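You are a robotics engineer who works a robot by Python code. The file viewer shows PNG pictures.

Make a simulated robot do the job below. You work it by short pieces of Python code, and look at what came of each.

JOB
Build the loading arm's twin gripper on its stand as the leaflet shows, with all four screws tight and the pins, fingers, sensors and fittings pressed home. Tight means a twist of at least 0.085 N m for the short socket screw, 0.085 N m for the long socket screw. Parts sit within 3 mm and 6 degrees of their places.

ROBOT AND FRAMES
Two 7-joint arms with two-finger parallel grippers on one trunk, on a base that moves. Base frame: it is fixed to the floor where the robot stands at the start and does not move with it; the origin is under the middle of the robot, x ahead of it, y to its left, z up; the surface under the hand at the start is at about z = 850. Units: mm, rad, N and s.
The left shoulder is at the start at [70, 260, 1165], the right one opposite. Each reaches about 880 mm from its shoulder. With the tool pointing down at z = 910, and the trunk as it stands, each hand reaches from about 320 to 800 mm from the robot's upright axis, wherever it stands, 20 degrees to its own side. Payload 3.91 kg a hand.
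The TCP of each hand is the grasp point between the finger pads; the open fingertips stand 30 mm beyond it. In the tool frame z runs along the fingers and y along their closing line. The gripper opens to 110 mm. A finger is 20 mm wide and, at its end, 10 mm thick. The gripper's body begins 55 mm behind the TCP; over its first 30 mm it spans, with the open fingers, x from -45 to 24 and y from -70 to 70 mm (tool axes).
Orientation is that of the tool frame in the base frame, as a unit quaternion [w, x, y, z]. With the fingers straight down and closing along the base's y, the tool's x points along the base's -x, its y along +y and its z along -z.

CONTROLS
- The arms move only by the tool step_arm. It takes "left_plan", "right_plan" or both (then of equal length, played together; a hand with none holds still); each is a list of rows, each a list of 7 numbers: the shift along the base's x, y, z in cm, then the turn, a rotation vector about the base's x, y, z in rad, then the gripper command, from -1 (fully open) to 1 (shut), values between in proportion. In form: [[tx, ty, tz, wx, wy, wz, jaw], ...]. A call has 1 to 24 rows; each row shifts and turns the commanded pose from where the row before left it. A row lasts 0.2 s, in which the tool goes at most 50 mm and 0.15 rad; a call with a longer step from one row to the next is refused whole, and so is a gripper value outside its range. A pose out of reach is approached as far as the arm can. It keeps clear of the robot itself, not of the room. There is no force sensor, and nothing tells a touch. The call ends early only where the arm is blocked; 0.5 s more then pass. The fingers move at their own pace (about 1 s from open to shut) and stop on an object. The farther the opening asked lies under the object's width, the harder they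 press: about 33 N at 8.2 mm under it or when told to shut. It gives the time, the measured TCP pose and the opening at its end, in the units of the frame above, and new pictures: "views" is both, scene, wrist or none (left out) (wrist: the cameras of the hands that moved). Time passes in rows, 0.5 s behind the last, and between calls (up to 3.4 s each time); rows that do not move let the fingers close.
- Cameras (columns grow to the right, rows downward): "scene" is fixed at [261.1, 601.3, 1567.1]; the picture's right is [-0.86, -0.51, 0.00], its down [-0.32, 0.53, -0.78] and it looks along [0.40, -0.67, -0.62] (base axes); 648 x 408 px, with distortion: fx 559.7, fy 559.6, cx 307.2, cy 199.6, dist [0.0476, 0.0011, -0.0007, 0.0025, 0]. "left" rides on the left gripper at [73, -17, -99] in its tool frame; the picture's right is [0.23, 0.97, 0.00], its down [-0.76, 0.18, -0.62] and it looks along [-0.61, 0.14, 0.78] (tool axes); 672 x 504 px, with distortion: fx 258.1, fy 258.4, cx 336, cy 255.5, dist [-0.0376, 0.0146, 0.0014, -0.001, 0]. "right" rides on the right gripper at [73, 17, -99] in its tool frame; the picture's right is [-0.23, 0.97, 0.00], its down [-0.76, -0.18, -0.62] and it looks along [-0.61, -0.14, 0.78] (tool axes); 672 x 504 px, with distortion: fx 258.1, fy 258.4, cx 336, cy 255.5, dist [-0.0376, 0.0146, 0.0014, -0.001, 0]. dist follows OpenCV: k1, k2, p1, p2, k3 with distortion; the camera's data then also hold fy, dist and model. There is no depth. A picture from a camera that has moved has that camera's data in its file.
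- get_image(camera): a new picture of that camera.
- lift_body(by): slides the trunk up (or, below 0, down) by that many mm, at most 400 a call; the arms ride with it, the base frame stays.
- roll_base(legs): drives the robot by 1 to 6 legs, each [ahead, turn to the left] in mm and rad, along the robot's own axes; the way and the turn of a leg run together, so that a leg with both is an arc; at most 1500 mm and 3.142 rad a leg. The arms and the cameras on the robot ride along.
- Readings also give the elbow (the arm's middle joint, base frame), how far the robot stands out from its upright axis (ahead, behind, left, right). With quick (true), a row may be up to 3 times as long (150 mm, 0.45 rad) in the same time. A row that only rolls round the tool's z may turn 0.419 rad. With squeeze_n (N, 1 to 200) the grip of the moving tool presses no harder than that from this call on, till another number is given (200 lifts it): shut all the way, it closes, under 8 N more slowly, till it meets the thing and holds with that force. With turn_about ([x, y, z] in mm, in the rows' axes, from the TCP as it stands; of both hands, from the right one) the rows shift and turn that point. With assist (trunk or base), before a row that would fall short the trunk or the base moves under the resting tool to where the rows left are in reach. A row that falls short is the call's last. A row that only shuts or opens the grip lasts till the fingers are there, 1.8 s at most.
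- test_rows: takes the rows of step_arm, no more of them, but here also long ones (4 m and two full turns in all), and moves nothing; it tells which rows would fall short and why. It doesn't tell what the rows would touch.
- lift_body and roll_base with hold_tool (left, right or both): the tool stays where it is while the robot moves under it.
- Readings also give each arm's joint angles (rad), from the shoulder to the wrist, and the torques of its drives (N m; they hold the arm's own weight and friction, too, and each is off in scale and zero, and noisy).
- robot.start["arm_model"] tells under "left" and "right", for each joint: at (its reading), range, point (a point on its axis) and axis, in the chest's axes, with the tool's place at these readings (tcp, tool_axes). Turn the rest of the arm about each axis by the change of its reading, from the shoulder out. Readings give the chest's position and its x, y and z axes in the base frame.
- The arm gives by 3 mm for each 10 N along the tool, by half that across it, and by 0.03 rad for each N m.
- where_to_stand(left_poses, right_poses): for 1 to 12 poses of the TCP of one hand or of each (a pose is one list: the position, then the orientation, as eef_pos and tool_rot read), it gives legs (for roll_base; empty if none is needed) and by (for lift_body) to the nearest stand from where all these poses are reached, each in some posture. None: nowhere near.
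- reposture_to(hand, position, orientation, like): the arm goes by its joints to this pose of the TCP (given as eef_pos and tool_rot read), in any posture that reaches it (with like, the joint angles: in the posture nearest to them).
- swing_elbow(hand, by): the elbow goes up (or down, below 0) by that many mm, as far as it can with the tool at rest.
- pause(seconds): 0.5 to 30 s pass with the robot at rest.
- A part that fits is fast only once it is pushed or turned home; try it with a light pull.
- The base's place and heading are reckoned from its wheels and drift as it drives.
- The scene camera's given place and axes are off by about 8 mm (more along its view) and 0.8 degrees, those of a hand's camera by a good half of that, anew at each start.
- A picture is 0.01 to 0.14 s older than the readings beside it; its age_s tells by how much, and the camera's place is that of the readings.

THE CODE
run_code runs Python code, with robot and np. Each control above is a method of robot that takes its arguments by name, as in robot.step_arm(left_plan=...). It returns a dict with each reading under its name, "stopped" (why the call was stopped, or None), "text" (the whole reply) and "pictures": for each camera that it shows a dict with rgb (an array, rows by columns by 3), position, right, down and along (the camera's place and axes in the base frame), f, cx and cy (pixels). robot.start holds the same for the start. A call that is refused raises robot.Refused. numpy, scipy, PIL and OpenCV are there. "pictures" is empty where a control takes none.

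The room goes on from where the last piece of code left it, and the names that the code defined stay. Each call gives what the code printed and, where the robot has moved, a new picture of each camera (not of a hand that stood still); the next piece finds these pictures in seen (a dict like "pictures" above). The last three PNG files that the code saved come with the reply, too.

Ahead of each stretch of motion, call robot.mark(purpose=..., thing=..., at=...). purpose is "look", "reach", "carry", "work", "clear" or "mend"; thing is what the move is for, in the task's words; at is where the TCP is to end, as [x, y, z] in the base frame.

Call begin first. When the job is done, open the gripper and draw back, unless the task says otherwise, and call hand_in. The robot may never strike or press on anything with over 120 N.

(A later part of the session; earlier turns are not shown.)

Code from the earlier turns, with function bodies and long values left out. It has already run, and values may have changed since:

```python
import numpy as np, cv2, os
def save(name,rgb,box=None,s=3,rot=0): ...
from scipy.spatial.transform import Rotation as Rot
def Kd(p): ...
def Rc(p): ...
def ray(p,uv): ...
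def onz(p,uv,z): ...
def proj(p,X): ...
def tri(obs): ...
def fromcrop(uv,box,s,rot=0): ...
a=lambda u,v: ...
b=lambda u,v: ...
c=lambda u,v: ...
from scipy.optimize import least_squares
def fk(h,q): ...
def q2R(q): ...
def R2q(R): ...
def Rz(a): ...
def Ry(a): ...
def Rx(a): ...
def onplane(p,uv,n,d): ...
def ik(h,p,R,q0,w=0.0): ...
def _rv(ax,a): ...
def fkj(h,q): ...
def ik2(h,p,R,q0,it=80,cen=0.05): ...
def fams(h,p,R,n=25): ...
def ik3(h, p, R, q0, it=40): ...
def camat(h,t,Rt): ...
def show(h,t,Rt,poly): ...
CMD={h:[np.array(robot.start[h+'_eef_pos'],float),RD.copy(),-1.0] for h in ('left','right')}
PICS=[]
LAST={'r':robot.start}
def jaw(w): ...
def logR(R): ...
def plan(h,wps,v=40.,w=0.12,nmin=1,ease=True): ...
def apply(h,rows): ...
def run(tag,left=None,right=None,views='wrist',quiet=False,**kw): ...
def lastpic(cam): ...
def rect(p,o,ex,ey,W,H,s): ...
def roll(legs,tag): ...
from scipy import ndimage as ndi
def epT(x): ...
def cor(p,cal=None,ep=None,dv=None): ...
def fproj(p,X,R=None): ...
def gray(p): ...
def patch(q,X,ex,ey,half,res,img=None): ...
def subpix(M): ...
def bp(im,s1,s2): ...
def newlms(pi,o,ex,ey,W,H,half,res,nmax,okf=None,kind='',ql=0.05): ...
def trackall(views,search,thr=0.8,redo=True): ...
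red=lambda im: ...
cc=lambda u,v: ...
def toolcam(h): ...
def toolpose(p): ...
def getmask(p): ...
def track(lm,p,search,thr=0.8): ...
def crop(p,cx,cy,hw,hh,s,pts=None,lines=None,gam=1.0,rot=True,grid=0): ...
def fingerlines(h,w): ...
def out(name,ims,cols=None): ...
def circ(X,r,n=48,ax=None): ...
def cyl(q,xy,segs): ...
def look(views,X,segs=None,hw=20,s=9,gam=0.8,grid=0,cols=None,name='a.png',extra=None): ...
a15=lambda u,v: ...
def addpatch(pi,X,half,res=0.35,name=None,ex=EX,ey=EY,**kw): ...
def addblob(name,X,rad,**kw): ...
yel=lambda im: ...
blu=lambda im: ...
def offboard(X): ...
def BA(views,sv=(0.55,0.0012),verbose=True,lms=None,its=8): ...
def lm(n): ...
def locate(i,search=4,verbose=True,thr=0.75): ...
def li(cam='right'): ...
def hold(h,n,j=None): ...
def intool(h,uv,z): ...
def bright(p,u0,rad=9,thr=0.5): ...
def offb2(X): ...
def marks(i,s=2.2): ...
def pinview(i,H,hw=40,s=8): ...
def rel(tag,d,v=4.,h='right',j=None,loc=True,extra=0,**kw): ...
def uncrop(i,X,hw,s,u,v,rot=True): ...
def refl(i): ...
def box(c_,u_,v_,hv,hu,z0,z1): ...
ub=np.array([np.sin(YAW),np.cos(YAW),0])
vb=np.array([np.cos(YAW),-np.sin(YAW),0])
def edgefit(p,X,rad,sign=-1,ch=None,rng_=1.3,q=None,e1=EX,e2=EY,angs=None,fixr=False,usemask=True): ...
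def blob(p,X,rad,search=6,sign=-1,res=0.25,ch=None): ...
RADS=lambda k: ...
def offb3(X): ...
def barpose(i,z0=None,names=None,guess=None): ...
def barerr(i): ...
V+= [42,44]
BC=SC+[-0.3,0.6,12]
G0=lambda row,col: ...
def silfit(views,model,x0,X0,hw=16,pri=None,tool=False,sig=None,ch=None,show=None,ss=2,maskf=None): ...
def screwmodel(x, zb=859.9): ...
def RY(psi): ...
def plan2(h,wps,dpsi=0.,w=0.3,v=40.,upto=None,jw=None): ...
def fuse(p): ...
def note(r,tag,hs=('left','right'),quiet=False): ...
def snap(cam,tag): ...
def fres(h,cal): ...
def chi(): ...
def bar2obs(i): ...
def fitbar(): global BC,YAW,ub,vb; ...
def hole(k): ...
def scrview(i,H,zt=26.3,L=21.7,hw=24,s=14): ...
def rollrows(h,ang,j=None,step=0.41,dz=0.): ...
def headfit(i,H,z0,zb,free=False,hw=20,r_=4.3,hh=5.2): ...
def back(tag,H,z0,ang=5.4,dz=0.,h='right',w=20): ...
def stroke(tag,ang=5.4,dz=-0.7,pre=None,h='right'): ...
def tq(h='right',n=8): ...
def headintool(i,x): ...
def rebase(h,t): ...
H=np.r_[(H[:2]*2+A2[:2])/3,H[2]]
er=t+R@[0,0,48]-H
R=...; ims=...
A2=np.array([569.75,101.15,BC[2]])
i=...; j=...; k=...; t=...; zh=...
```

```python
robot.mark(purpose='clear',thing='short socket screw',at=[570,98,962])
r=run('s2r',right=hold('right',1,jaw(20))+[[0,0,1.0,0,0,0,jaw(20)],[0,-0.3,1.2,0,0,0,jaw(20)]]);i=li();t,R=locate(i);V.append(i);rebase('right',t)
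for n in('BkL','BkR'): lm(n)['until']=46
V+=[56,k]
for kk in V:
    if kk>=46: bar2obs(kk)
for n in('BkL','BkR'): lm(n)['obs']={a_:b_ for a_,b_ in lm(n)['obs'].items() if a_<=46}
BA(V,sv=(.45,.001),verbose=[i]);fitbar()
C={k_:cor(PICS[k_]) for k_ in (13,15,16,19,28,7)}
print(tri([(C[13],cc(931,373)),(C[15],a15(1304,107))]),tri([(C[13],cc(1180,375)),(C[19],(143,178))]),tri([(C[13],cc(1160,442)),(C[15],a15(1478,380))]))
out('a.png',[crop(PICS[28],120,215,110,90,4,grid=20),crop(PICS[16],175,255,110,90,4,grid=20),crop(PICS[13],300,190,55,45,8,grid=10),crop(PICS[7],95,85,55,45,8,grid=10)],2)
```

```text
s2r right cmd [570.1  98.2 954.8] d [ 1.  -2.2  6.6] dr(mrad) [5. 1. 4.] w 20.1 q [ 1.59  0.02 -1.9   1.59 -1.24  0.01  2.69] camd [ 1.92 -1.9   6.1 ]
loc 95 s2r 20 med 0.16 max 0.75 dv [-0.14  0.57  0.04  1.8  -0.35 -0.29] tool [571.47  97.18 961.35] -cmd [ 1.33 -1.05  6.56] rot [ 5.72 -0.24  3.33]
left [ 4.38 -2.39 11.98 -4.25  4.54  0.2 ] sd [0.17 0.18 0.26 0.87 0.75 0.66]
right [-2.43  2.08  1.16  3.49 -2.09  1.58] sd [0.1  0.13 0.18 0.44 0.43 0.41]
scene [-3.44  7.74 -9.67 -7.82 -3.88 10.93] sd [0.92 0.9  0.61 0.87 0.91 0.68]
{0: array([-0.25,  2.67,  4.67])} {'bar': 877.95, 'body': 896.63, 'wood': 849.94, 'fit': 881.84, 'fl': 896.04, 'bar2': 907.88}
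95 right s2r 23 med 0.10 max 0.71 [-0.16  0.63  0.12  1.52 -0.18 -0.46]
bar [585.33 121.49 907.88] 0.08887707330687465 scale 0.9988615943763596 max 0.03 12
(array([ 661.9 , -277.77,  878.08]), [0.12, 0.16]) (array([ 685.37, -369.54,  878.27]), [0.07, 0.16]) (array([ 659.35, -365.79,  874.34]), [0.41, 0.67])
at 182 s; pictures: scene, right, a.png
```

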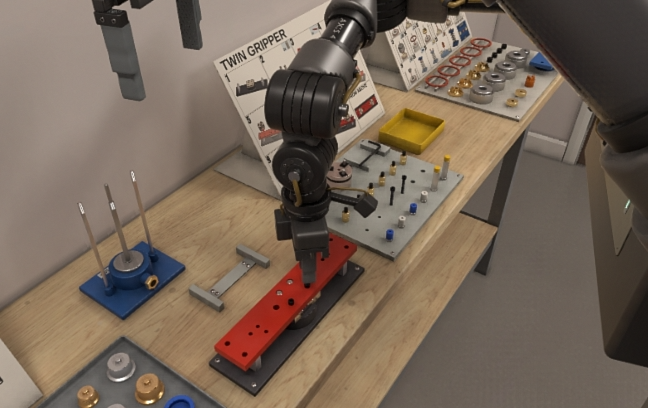

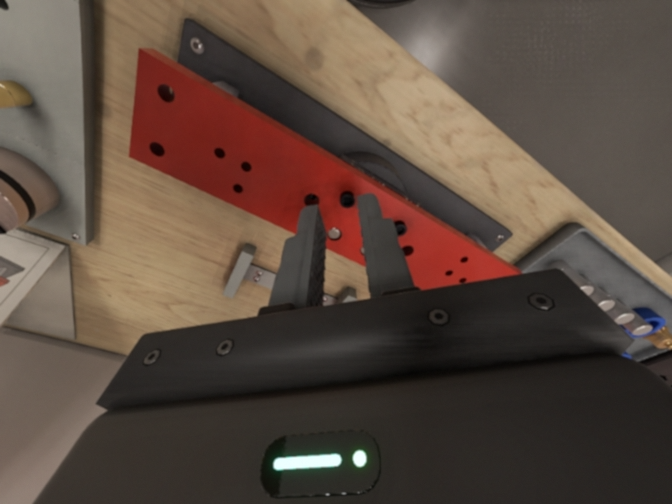

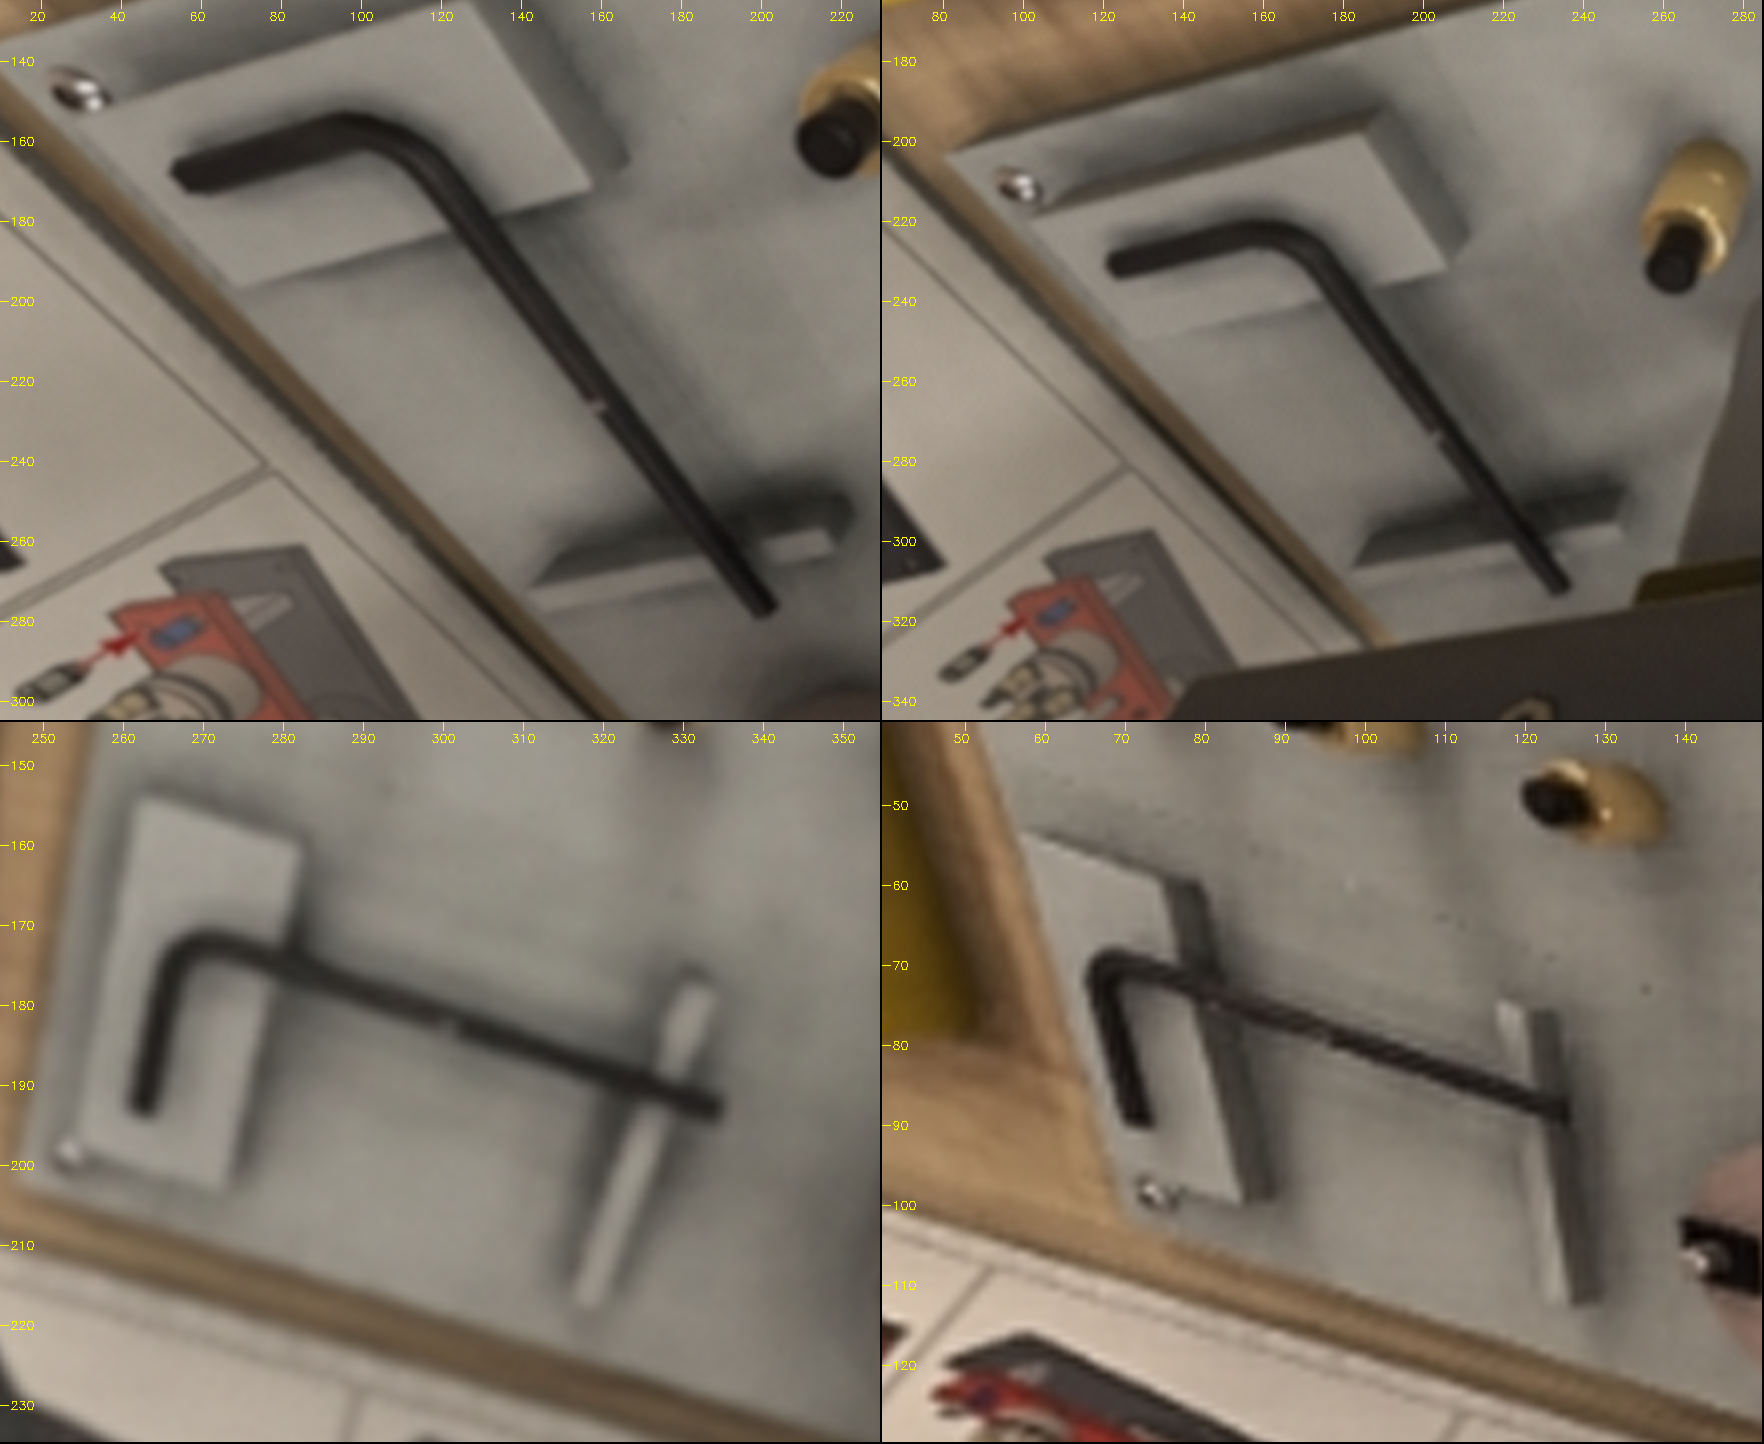

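```python
KEY=dict(L=90.,S=32.,rb=10.,r=2.15)
def keysegs(c_,el,es,L=None,S=None,rb=None,r_=None):
    L=L or KEY['L'];S=S or KEY['S'];rb=rb or KEY['rb'];r_=r_ or KEY['r']
    th=np.linspace(0,np.pi/2,6);arc=[c_+rb*(1-np.sin(a_))*el+rb*(1-np.cos(a_))*es for a_ in th]
    o=[(c_+L*el,arc[0],r_),(arc[-1],c_+S*es,r_)]
    for k in range(5):
        d_=(arc[k+1]-arc[k])*0.1;o.append((arc[k]-d_,arc[k+1]+d_,r_))
    return o
def capsfit(views,model,x0,pri,tool=False,ch=None,maskf=None,band=3.2,camf=None,hide=None):
    """outline fit of thin dark rods; per-pixel distance from ray to segment"""
    D=[];x=np.array(x0,float)
    def sd(o,v,segs,px):
        best=np.full(len(v),99.)
        for P0_,P1_,r_ in segs:
            ax=P1_-P0_;Ln=np.linalg.norm(ax);ax=ax/Ln;w=P0_-o;va=v@ax
            s=((v@w)*va-w@ax)/(1-va*va+1e-9);Q=w+s[:,None]*ax;dd=np.linalg.norm(Q-(Q*v).sum(1)[:,None]*v,axis=1)
            sn=np.sqrt(1-va*va);over=np.maximum(np.maximum(-s,s-Ln),-9)*sn-np.abs(va)*np.sqrt(np.clip(r_**2-dd**2,0,None))
            a_=dd-r_;dist=np.where((a_>0)&(over>0),np.hypot(a_,over),np.maximum(a_,over));best=np.minimum(best,dist/np.linalg.norm(Q,axis=1))
        return best/px
    from scipy.special import erf
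    for rep in range(3):
        D=[]
        for i in views:
            p=PICS[i];q=camf(i) if camf else toolcam(p['cam']) if tool else cor(p);segs=model(x);H_,W_=p['rgb'].shape[:2];m=np.zeros((H_,W_),np.uint8)
            for P0_,P1_,r_ in segs: cv2.polylines(m,[fproj(q,np.linspace(P0_,P1_,6))[0].astype(np.int32)],False,1,26)
            m=(m>0)&(getmask(p) if maskf is None else maskf(p));yy,xx=np.nonzero(m);v=ray(q,np.c_[xx,yy]);px=(v@q['along'])**1.5/p['f']
            d_=sd(q['position'],v,segs,px);k=np.abs(d_)<band*(1.5 if rep==0 else 1);img=gray(p) if ch is None else ch(p['rgb'].astype(np.float32))
            if k.sum()<20: continue
            wb=np.zeros((H_,W_),np.float32);kb=(d_>2.2)&(d_<6);wb[yy[kb],xx[kb]]=1;bg=(cv2.GaussianBlur(wb*img,(0,0),2.5)/(cv2.GaussianBlur(wb,(0,0),2.5)+1e-6))[yy,xx]
            fg=np.percentile(img[yy,xx][d_<0],35) if (d_<0).any() else 30
            k&=(bg>fg+18);D.append((q['position'],v[k],px[k],img[yy,xx][k],bg[k],fg,1.05 if p['cam']=='right' else 0.6))
        def f(y):
            segs=model(y);o_=[]
            for o,v,px,im,bg,fg,sg in D:
                al=0.5*(1-erf(sd(o,v,segs,px)/sg/1.414));o_.append(((bg-im)/(bg-fg)-al)/0.1*np.minimum((bg-fg)/50,1))
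            return np.r_[np.concatenate(o_),(y-x0)/pri]
        def jac(y):
            f0=f(y);return np.array([(f(y+0.02*e_)-f0)/0.02 for e_ in np.eye(len(y))]).T
        s=least_squares(f,x,jac,loss='soft_l1',max_nfev=15);x=s.x
    sdv=np.sqrt(np.diag(np.linalg.inv(s.jac.T@s.jac)))
    return x,np.sqrt(np.mean(s.fun**2)).round(2),sdv
def km(x):
    R=Rot.from_rotvec(x[3:6]/100).as_matrix();return keysegs(x[:3],R@ub,R@vb,x[6],x[7],x[8],x[9])
xk,e_,sdv=capsfit([13,15,16,19,28,7],km,np.array([654,-367,876,0,0,0,90,32,10,2.15]),np.array([3,3,3,2,2,3,3,3,2,.2]));print(xk,e_,sdv)
KEY.update(L=xk[6],S=xk[7],rb=xk[8],r=xk[9]);KC=xk[:3].copy();KR=Rot.from_rotvec(xk[3:6]/100).as_matrix()
def keylines(segs): return [np.linspace(a_,b_,5) for a_,b_,_ in segs]
out('a.png',look([28,16,13],KC+40*ub,None,hw=95,s=3,name=None,extra=keylines(km(xk))))
bx,by,th=LAST['r']['robot x, y, heading'];ch_=LAST['r']['chest position'][2]
def tobody(p,R): return Rz(-th)@(np.array(p,float)-[bx,by,ch_]),Rz(-th)@R
for az in (1.57,1.2,0.8):
  for tilt in (0,0.5,0.8):
    A_=Rz(az-np.pi/2)@Rx(-tilt);Rr=A_@Rx(np.pi/2)@RY(1.5*np.pi);Rl=A_@RY(np.pi);pc=np.array([572,75,1075.])
    q,e1,mg,el=ik3('right',*tobody(pc+55*Rl[:,2]-21.4*Rr[:,2],Rr),[1.6,.5,-2.1,2,-.3,-.2,-2]);q2,e2,mg2,el=ik3('left',*tobody(pc,Rl),[1.6,.0,-2.1,1.5,-1,0,0])
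    print(az,tilt,q,round(e1),round(mg,2),q2,round(e2),round(mg2,2))
```

```text
[ 655.71 -367.04  874.64    1.08    1.2     0.52   91.51   33.27    8.1     2.68] 1.14 [0.03 0.02 0.04 0.08 0.22 0.06 0.06 0.07 0.04 0.  ]
1.57 0 [ 0.94  0.79 -1.67  1.87  0.22  0.32 -2.18] 0 0.64 [ 1.96 -0.16 -2.03  1.59 -1.04  0.38 -0.02] 0 0.24
1.57 0.5 [ 1.28  0.86 -1.72  2.09 -0.29 -0.04 -1.94] 0 0.42 [ 1.75  0.2  -1.84  1.75 -0.81  0.23 -0.15] 0 0.6
1.57 0.8 [ 1.53  0.77 -1.77  2.14 -0.62 -0.12 -1.66] 0 0.37 [ 1.57  0.36 -1.73  1.78 -0.65  0.24 -0.29] 0 0.74
1.2 0 [ 0.75  0.77 -1.63  2.06  0.48 -0.12 -2.39] 0 0.45 [ 1.96 -0.16 -2.03  1.59 -1.04  0.38 -0.39] 0 0.24
1.2 0.5 [ 1.16  0.84 -1.7   2.3  -0.14 -0.61 -1.86] 0 0.21 [ 1.77  0.12 -1.9   1.59 -0.83  0.49 -0.54] 0 0.53
1.2 0.8 [ 1.54  0.7  -1.82  2.34 -0.66 -0.59 -1.22] 0 0.17 [ 1.63  0.24 -1.82  1.55 -0.71  0.62 -0.62] 0 0.64
0.8 0 [ 0.36  0.56 -1.36  2.16  0.76 -0.41 -2.88] 0 0.35 [ 1.96 -0.16 -2.03  1.59 -1.04  0.38 -0.79] 0 0.24
0.8 0.5 [ 0.56  0.61 -1.23  2.42  0.17 -1.23 -2.39] 0 0.09 [ 1.82 -0.01 -2.01  1.41 -0.89  0.75 -0.98] 0 0.39
0.8 0.8 [ 1.84  0.21 -2.16  2.46 -0.97 -0.99 -0.07] 0 0.05 [ 1.73  0.02 -2.03  1.27 -0.79  1.03 -1.04] 0 0.43
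at 182 s; pictures: a.png
```

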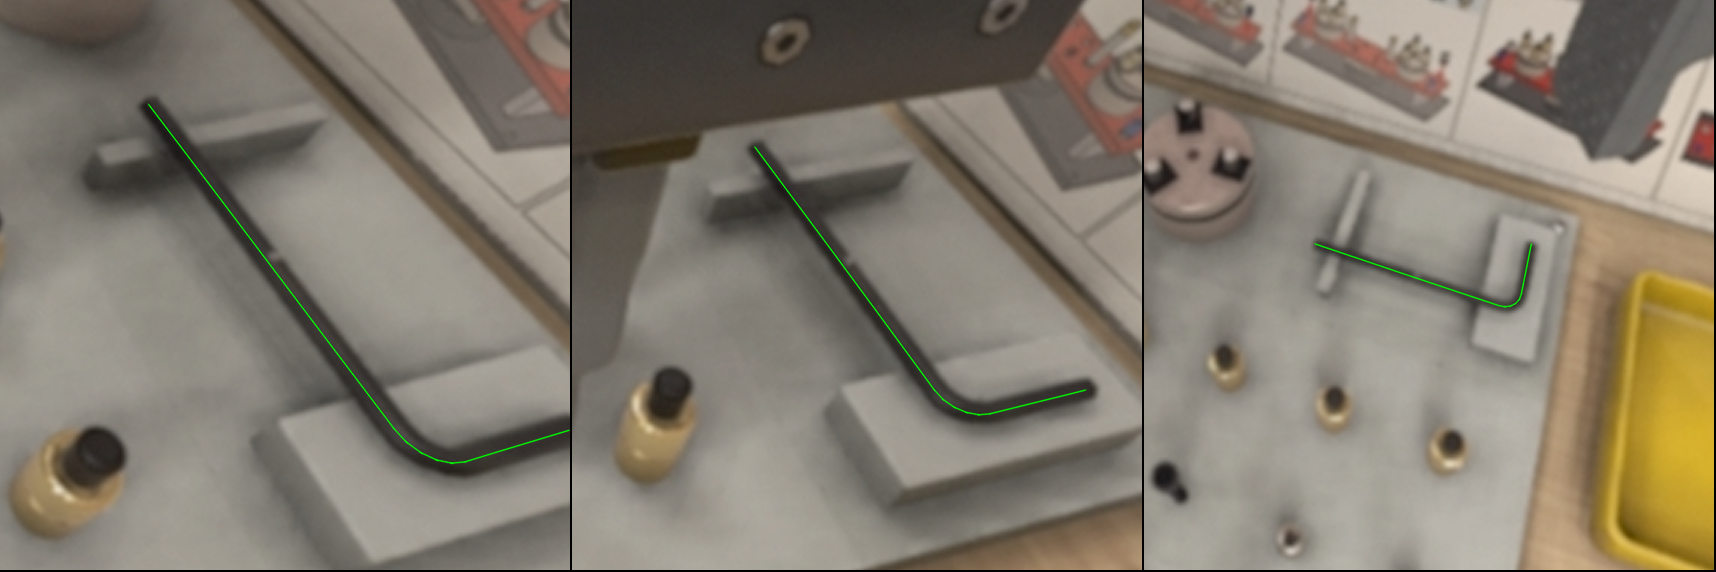

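```python
el_=KR@ub;el_[2]=0;el_/=np.linalg.norm(el_);psik=np.arctan2(el_[1],el_[0]);print(psik)
GK=KC+55*el_;GK[2]=KC[2]+21.8
robot.mark(purpose='reach',thing='hex key',at=GK.tolist())
rows=plan('right',[([575,60,985],None,jaw(20),30),([650,-270,975],RY(psik),None),(GK+[0,0,45],None,None,25),(GK+[0,0,18],None,None,12)],v=42)
print(len(rows),robot.test_rows(right_plan=rows)['text'])
r=run('key_a',right=rows);i=li();t,R=locate(i);V.append(i)
def km2(x):
    R=Rot.from_rotvec(x[3:6]/100).as_matrix();return keysegs(x[:3],R@ub,R@vb)
mk4=lambda p:ndi.binary_dilation(getmask(p),iterations=3)
x2,e_,sdv=capsfit([i],km2,xk[:6],np.array([2,2,.1,.1,.1,2]),maskf=mk4);print(x2,e_,sdv)
out('a.png',look([i],KC+40*ub,None,hw=95,s=4,name=None,extra=keylines(km2(x2)))+look([i],KC+40*ub,None,hw=95,s=4,name=None,gam=.6))
```

```text
1.4870687659058675
15 every row is in reach
key_a right cmd [ 660.3 -312.2  914.4] d [-1.1 -1.4  2.3] dr(mrad) [3. 3. 3.] w 20.1 q [ 1.61  0.95 -2.13  1.69 -1.05 -0.03  1.03] camd [-0.77  0.06  1.66]
loc 96 key_a 6 med 0.10 max 4.45 dv [-0.    0.21  0.25 -0.27  0.16  0.55] tool [ 659.15 -312.61  916.65] -cmd [-1.16 -0.38  2.21] rot [1.8  2.52 3.05]
[ 655.31 -366.94  874.87    0.18    1.08   -0.15] 1.03 [0.02 0.02 0.13 0.16 0.19 0.04]
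at 185 s; pictures: scene, right, a.png
```

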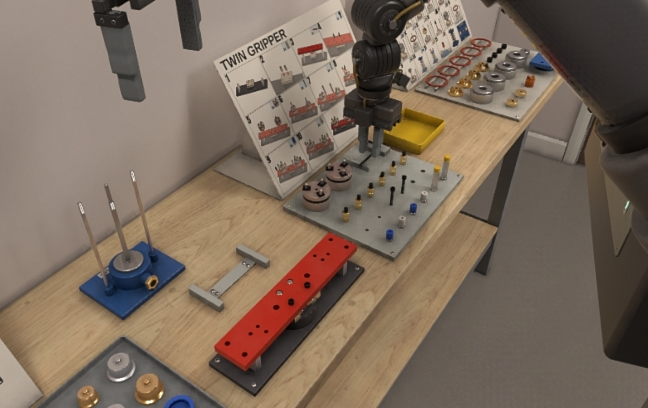

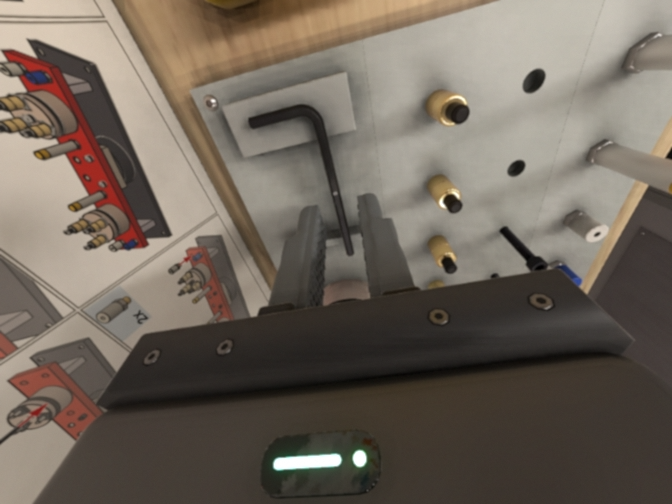

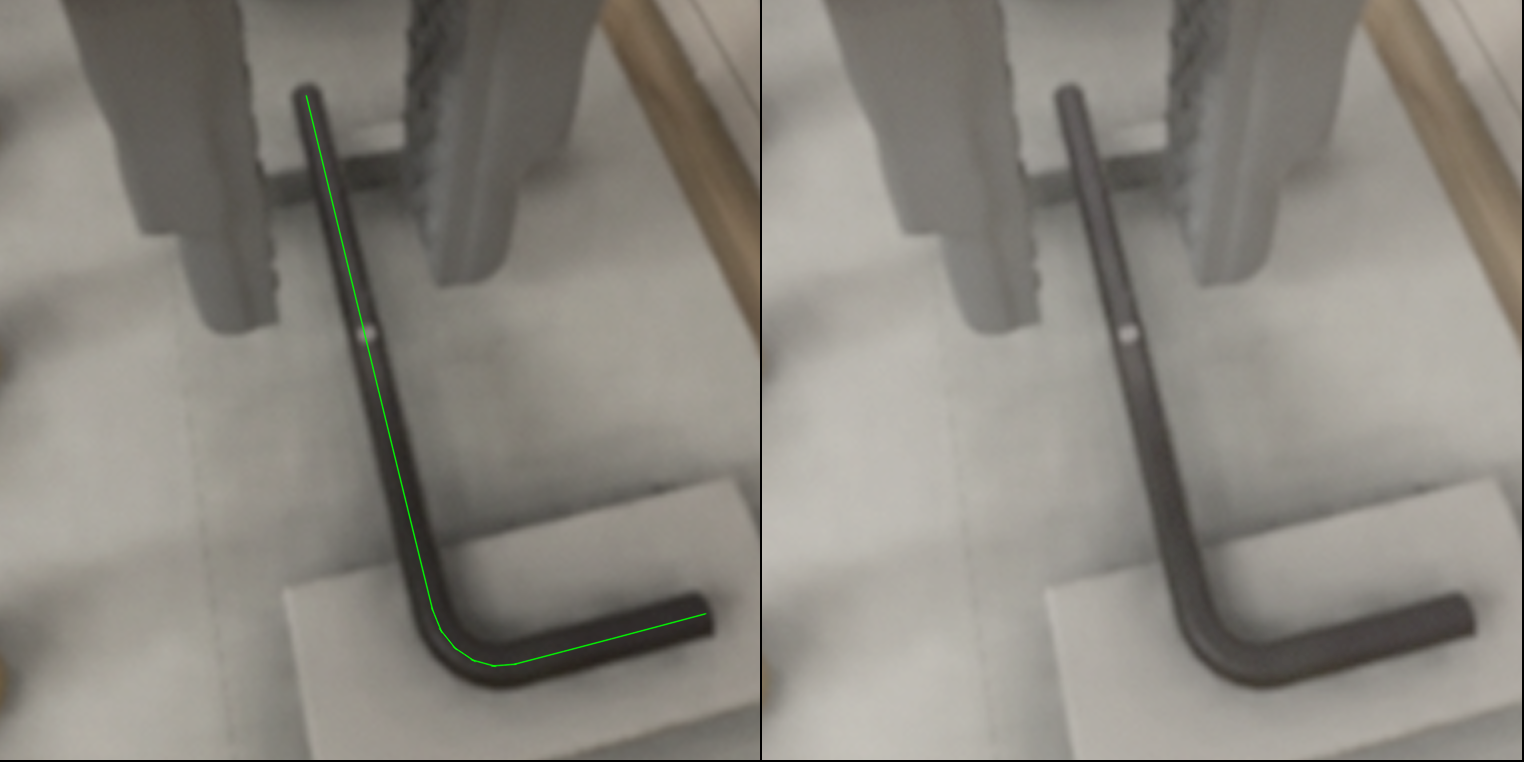

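```python
KC=x2[:3].copy();KR=Rot.from_rotvec(x2[3:6]/100).as_matrix();el_=KR@ub;el_[2]=0;el_/=np.linalg.norm(el_);psik=np.arctan2(el_[1],el_[0])
KHOME=(KC.copy(),el_.copy());GK=KC+55*el_;GK[2]=896.4
rebase('right',t);CMD['right'][1]=R
r=run('key_g',right=plan('right',[(GK+[0,0,8],RY(psik),jaw(14),6),(GK,None,jaw(14),5)],ease=False)+hold('right',1,1.0));i=li();t,R=locate(i);KPICK=(t.copy(),R.copy())
robot.mark(purpose='carry',thing='hex key',at=[572,54,1020])
r=run('key_u',right=plan('right',[(GK+[0,0,12],None,None,10),(GK+[-3,3,45],None,None,22)],ease=False));j=li();t,R=locate(j)
def kmt(x):
    R=Rot.from_rotvec(x[3:6]/100).as_matrix();return keysegs(x[:3],R@[-1.,0,0],R@[0,-1.,0])
def tlook(i,X,hw,s,extra=None,gam=.7):
    p=PICS[i];q=toolcam(p['cam']);u=fproj(q,np.array(X,float))[0];return crop(p,u[0],u[1],hw,hw,s,lines=[fproj(q,l)[0] for l in extra or []],gam=gam)
ims=[]
for ii in (i,j):
    xr,e_,sdv=capsfit([ii],kmt,np.array([55,0,21.6,0,0,0.]),np.array([2,1,2,30,5,2]),tool=True,maskf=mk4);print(xr,e_,sdv)
    ims.append(tlook(ii,[20,0,22],100,3.6,keylines(kmt(xr))))
out('a.png',ims)
```

```text
key_g right cmd [ 660.3 -312.2  896.4] d [-0.1  0.1 -1.6] dr(mrad) [ 0.  6. -0.] w 4.7 q [ 1.56  0.93 -2.12  1.65 -1.01 -0.04  1.01] camd [ 1.35  0.33 -2.1 ]
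loc 97 key_g 4 med 0.10 max 5.65 dv [-0.8  -0.83  0.78 -0.29  0.42  0.6 ] tool [ 659.78 -312.81  895.25] -cmd [-0.49 -0.65 -1.15] rot [-0.21  5.44  0.94]
key_u right cmd [ 657.3 -309.2  941.4] d [-0.8  1.2 -2.3] dr(mrad) [ 2.  4. -0.] w 4.7 q [ 1.65  0.97 -2.09  1.74 -1.12 -0.02  1.06] camd [-0.95 -0.37 -1.8 ]
loc 98 key_u 10 med 0.10 max 3.62 dv [ 0.12 -0.4   0.76 -0.11  1.03  0.19] tool [ 656.15 -309.05  940.11] -cmd [-1.12  0.12 -1.29] rot [1.62 4.76 1.54]
[54.03  0.15 21.96  5.77 13.22  1.45] 0.73 [0.02 0.02 0.14 0.4  1.49 0.13]
[54.06  0.12 22.26  2.92  2.04  0.61] 1.02 [0.03 0.02 0.17 0.52 1.01 0.11]
at 188 s; pictures: scene, right, a.png
```

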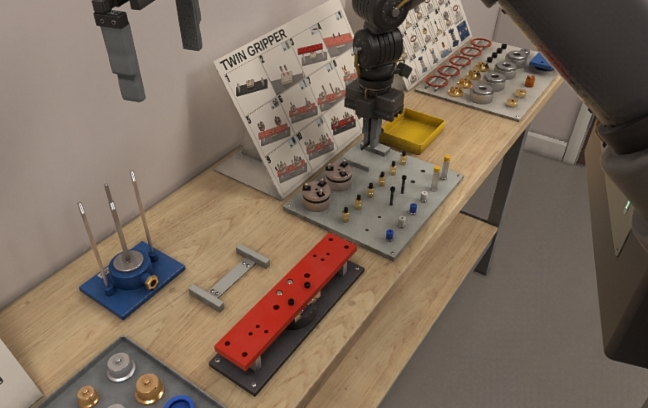

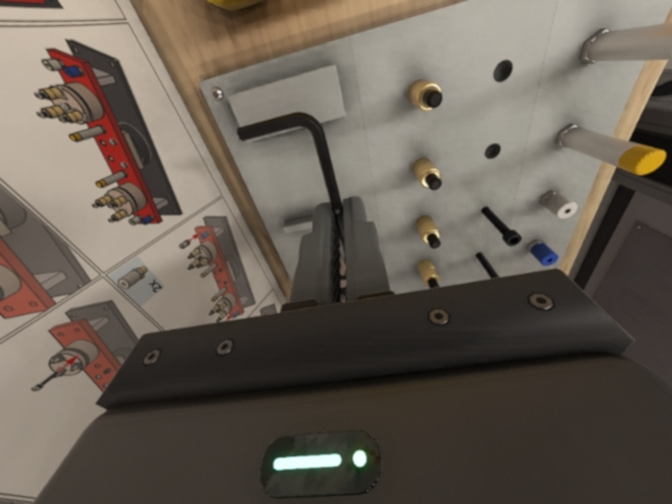

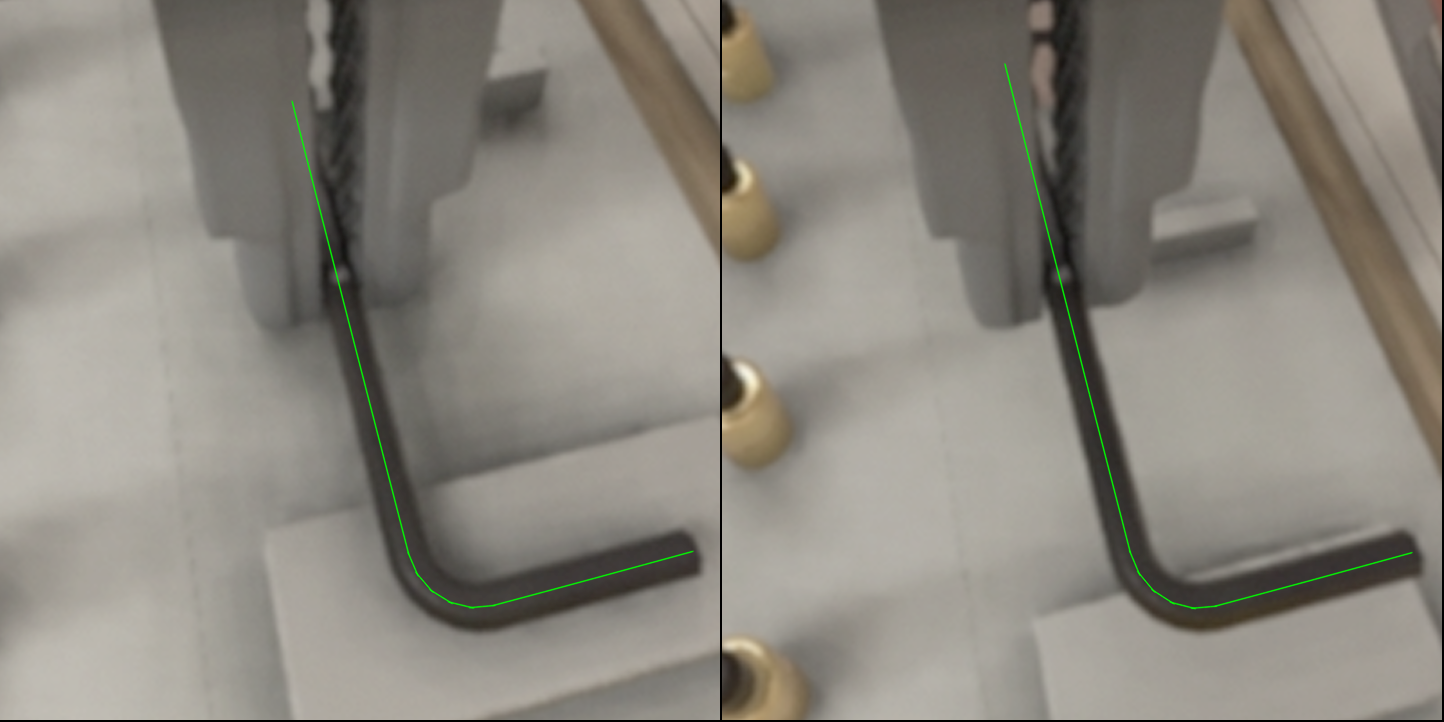

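```python
rebase('right',t);CMD['right'][1]=R
pl=snap('left','l0');il=li('left');tl_,Rl_=locate(il);rebase('left',tl_);CMD['left'][1]=Rl_
PC=np.array([572,72,1075.]);RH=Rx(np.pi/2)@RY(1.5*np.pi);KIN=np.array([54.1,0.1,21.0]);TH=PC-RH@KIN
from scipy.interpolate import PchipInterpolator
def curve(h,ts,ps,Rf,n,j=None,ease=True):
    """rows along a smooth curve; Rf(s) gives the orientation"""
    P=PchipInterpolator(ts,np.array(ps,float));wt=np.ones(n)
    if ease: wt[0]=wt[-1]=0.4;wt[1]=wt[-2]=0.8
    ss=np.cumsum(wt)/wt.sum();rows=[];p,R,j0=CMD[h]
    for s in ss:
        p2=P(s);R2=Rf(s);rows.append([float(x) for x in np.r_[(p2-p)/10,logR(R2@R.T),j0 if j is None else j]]);p,R=p2,R2
    a_=np.array(rows);print(h,'max step',np.linalg.norm(a_[:,:3],axis=1).max().round(2),np.linalg.norm(a_[:,3:6],axis=1).max().round(2));return rows
fr=PchipInterpolator([0,0.12,0.88,1],[[0,psik],[0.05,psik+0.25],[np.pi/2-0.03,1.5*np.pi-0.08],[np.pi/2,1.5*np.pi]])
rr=curve('right',[0,0.2,0.7,1],[t,[640,-280,1010],[585,-90,1028],TH],lambda s:Rx(fr(s)[0])@RY(fr(s)[1]),18)
ps0=np.arctan2(-Rl_[1,0],-Rl_[0,0]);print(ps0)
rl=curve('left',[0,0.6,1],[tl_,[600,130,1220],PC+[0,0,62]],lambda s:RY(ps0+(-np.pi-ps0)*min(s/0.92,1)),18,jaw(26))
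print(robot.test_rows(left_plan=rl,right_plan=rr)['text'])
```

```text
loc 99 l0 22 med 0.09 max 0.30 dv [-0.51  0.46  0.3   0.86  0.87 -1.13] tool [ 657.18  230.62 1337.67] -cmd [-0.22  1.22 -0.73] rot [ 1.16  0.7  -2.23]
right max step 2.97 0.34
0.21620943068514473
left max step 1.71 0.22
every row is in reach
at 188 s; pictures: scene
```

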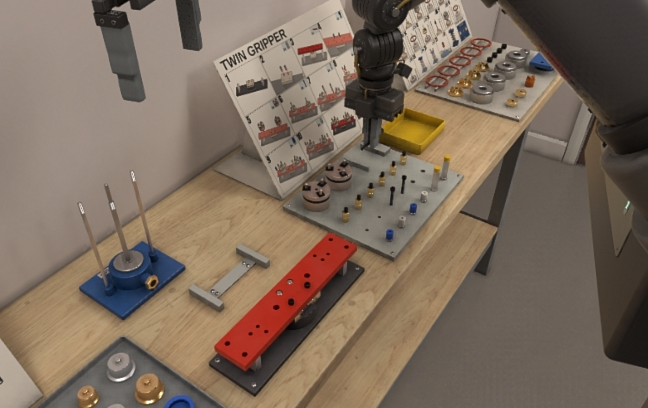

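```python
r=run('ho_a',left=rl,right=rr,quick=True)
ir,il=li('right'),li('left');tr,Rr=locate(ir);tl_,Rl_=locate(il)
xr,e_,sdv=capsfit([ir],kmt,np.array([54,0,21.6,0,0,0.]),np.array([2,1,2,30,5,2]),tool=True,maskf=mk4);print(xr,e_,sdv)
Rk=Rr@Rot.from_rotvec(xr[3:6]/100).as_matrix();kc=tr+Rr@xr[:3];print(kc,Rk@[-1,0,0],Rk@[0,-1,0])
segs=keysegs(kc,Rk@[-1.,0,0],Rk@[0,-1.,0])
out('a.png',[tlook(ir,[20,0,22],100,3.6,keylines(kmt(xr)))]+look([il],kc-[0,0,30],None,hw=60,s=6,name=None,extra=keylines(segs)))
```

```text
ho_a left cmd [ 572.   72. 1137.] d [ 2.1 -0.6 -2. ] dr(mrad) [ 4. -4. -0.] w 26.4 q [ 2.2  -0.2  -2.17  1.63 -0.81  0.57  0.08] camd [ 1.8 -0.2 -2.3]
ho_a right cmd [ 571.9   51.  1020.9] d [-0.5 -0.2 -0.8] dr(mrad) [2. 4. 2.] w 4.7 q [ 1.1   0.76 -1.95  1.86  0.44  0.3  -2.11] camd [ 1.1 -1.1 -2.2]
no landmarks
loc 101 ho_a 22 med 0.08 max 0.22 dv [ 0.09  0.12 -0.   -0.25  0.49 -0.45] tool [ 574.17   71.86 1134.73] -cmd [ 2.17 -0.14 -2.27] rot [ 3.21 -3.2  -0.24]
[53.48 -0.07 24.    2.59 -1.58  0.45] 1.58 [0.03 0.03 0.22 0.66 1.03 0.13]
[ 571.89   74.28 1073.1 ] [-0.01 -0.01 -1.  ] [-1.   -0.03  0.01]
at 192 s; pictures: scene, right, left, a.png
```

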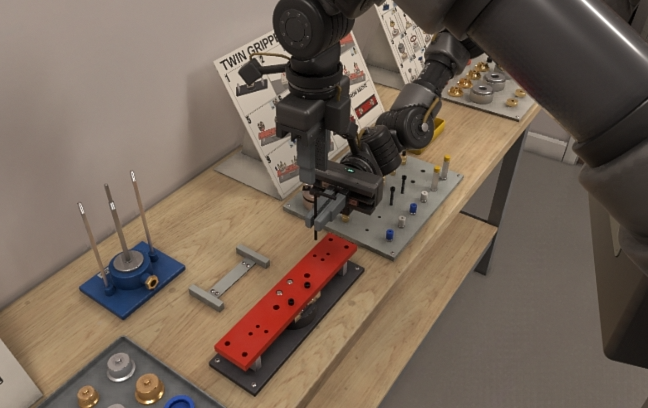

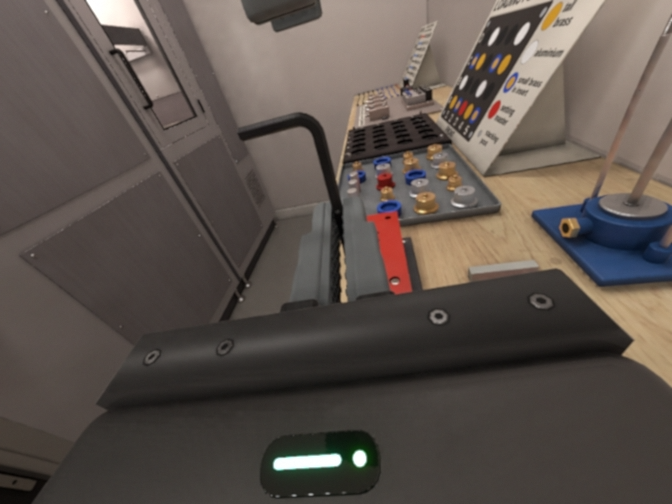

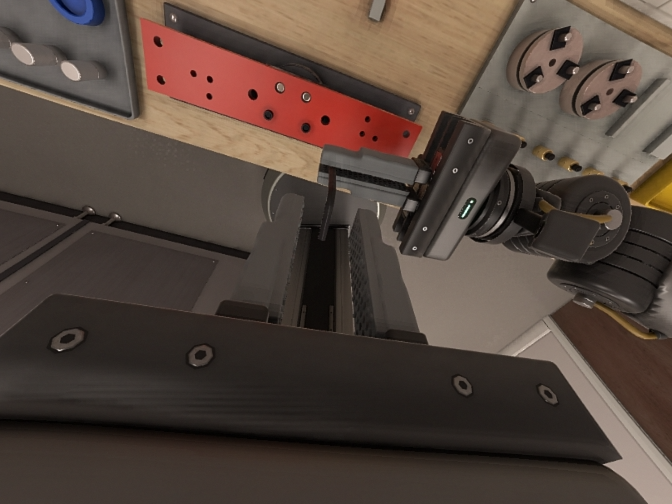

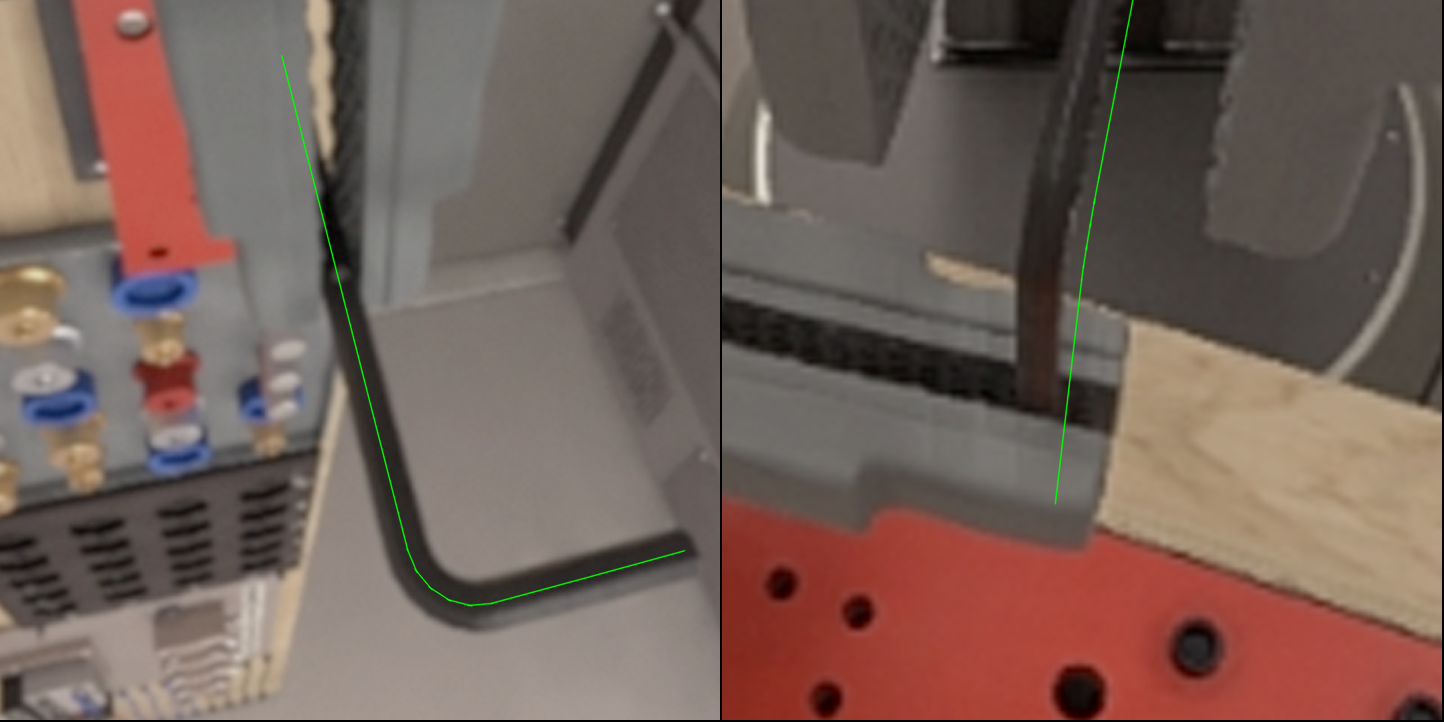

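```python
KIN=np.array([54.1,0.1,20.8]);kc=tr+Rr@KIN;print(kc,Rr[:,0])
rebase('left',tl_);CMD['left'][1]=Rl_
robot.mark(purpose='reach',thing='hex key',at=kc.tolist())
rl=plan('left',[(kc+[0,0,36],RY(np.pi),jaw(20),12),(kc+[0,0,0],None,jaw(18),10)],ease=False)
print(robot.test_rows(left_plan=rl)['text'])
r=run('ho_b',left=rl,views='both');snap('right','ho_b')
ir,il=li('right'),li('left');tr,Rr=toolpose(PICS[ir]);tl_,Rl_=locate(il);print(tr)
def lfing(t,R,w):
    o=[]
    for s in(-1,1):
        o.append(np.array([t+R@x for x in [(10,s*w/2,-25),(10,s*w/2,28),(-10,s*w/2,28),(-10,s*w/2,-25)]]))
    o.append(np.array([t+R@x for x in [(0,0,-25),(0,0,40),(0,0,91)]]));return o
kc=tr+Rr@KIN;segs=keysegs(kc,-Rr[:,0],-Rr[:,1]);print('corner in left tool',Rl_.T@(kc-tl_),'leg',Rl_.T@-Rr[:,0])
out('a.png',look([ir],kc-[0,0,10],None,hw=100,s=4,name=None,extra=lfing(tl_,Rl_,r['left_width']),gam=.6)+look([il],kc-[0,0,20],None,hw=66,s=6,name=None,extra=keylines(segs),gam=.6))
```

```text
[ 572.07   71.08 1073.71] [ 0. -0.  1.]
every row is in reach
ho_b left cmd [ 572.1   71.1 1073.7] d [-1.1 -1.1  2. ] dr(mrad) [0. 8. 2.] w 18.7 q [ 2.04 -0.2  -2.14  1.62 -0.88  0.44  0.04] camd [1.33 0.62 2.39]
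loc 103 ho_b 20 med 0.11 max 0.27 dv [-0.1   0.71 -0.42 -0.83 -1.09 -0.73] tool [ 571.75   71.36 1075.77] -cmd [-0.32  0.28  2.06] rot [-2.39  7.37  0.58]
[ 571.48   50.09 1019.7 ]
corner in left tool [0.04 0.64 1.9 ] leg [ 0.   -0.01  1.  ]
at 194 s; pictures: scene, right, left, a.png
```

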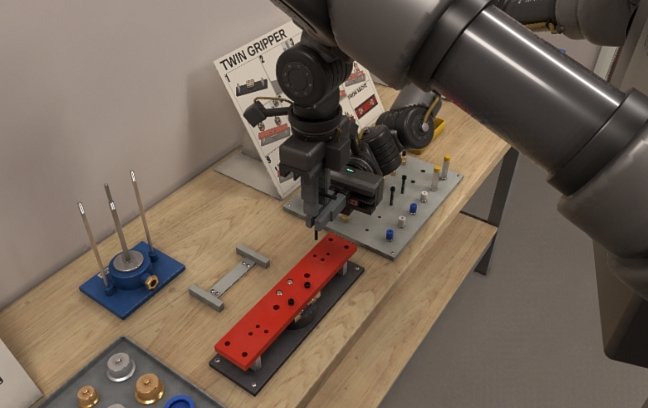

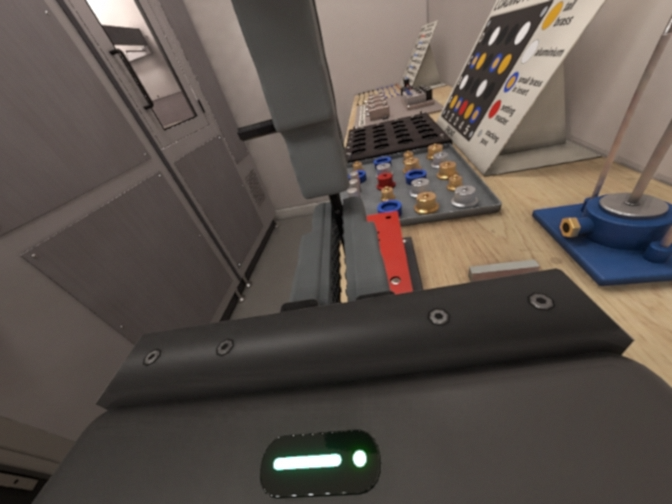

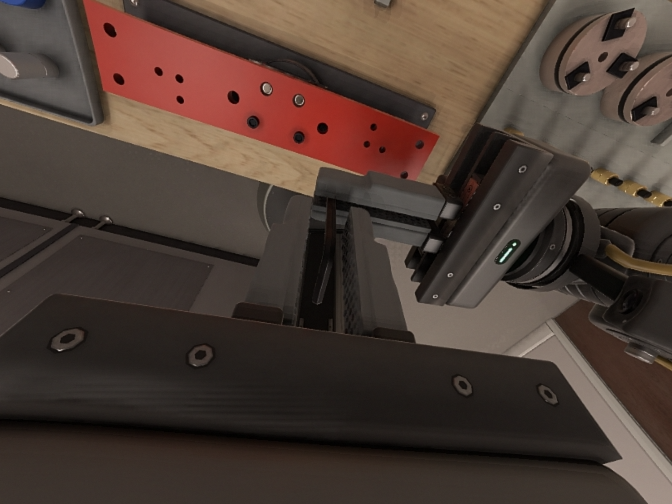

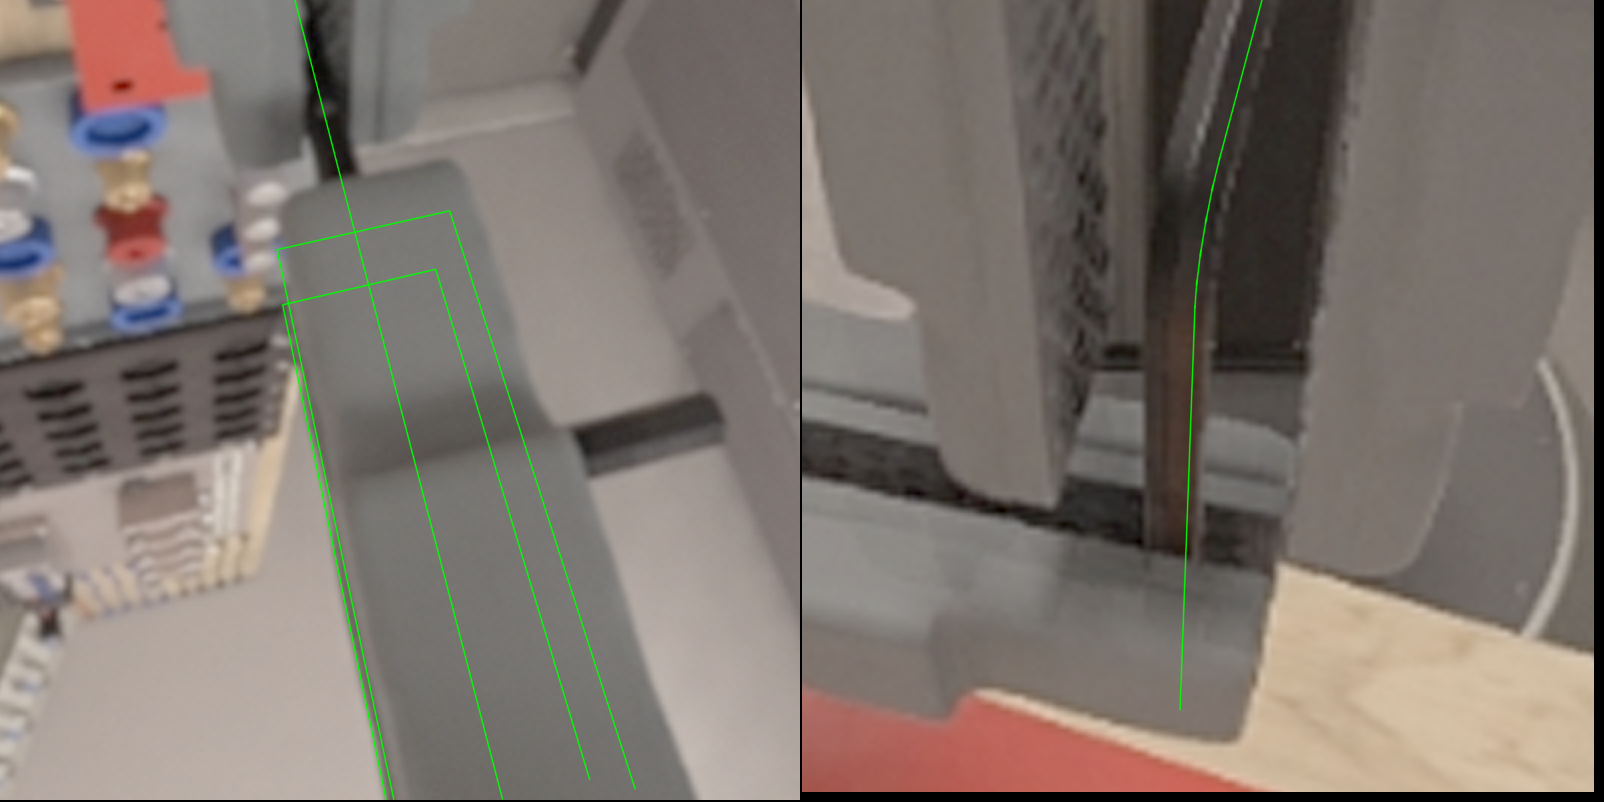

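```python
r=run('ho_c',left=[[0,-0.1,0,0,0,0,jaw(18)]]+hold('left',1,1.0))
print(r['left_width'],r['right_width'])
if 3<r['left_width']<5.2:
    robot.mark(purpose='clear',thing='hex key',at=[572,-30,1010])
    rebase('right',tr);CMD['right'][1]=Rr
    r=run('ho_d',right=hold('right',1,jaw(24))+plan('right',[(tr+[0,-35,0],None,jaw(24),18),(tr+[0,-75,-8],Rx(-0.25)@RH,jaw(60),22)],ease=False),views='both')
    il=li('left');ir=li('right');tl_,Rl_=locate(il);tr,Rr=locate(ir)
    segs=keysegs(tl_+Rl_@[0,0,2],Rl_[:,2],-Rl_[:,0])
    out('a.png',look([ir],tl_-[0,0,45],None,hw=90,s=4.4,name=None,extra=keylines(segs)[:2],gam=.6)+look([il],tl_-[0,0,35],None,hw=66,s=6,name=None,extra=keylines(segs),gam=.6))
```

```text
ho_c left cmd [ 572.1   70.1 1073.7] d [-1.6 -0.6  2.3] dr(mrad) [0. 8. 2.] w 4.6 q [ 2.04 -0.2  -2.14  1.62 -0.88  0.44  0.04] camd [ 0.83 -0.88  1.99]
4.6 4.7
ho_d right cmd [ 571.5  -24.9 1011.7] d [ 1.6  0.2 -1.9] dr(mrad) [ 4. -6. -1.] w 59.5 q [ 1.27  0.95 -2.05  1.99  0.21  0.25 -2.12] camd [ 0.62 -0.33  0.17]
loc 105 ho_c 21 med 0.09 max 0.25 dv [ 0.18  0.07  0.41 -0.54 -0.81 -0.06] tool [ 571.55   69.32 1076.51] -cmd [-0.52 -0.76  2.8 ] rot [-1.51  7.12  0.45]
loc 107 ho_d 24 med 0.10 max 0.30 dv [ 0.09  0.    0.34 -1.31 -1.34 -0.67] tool [ 573.24  -25.   1011.05] -cmd [ 1.76 -0.09 -0.65] rot [ 1.12 -7.66 -2.11]
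at 197 s; pictures: scene, right, left, a.png
```

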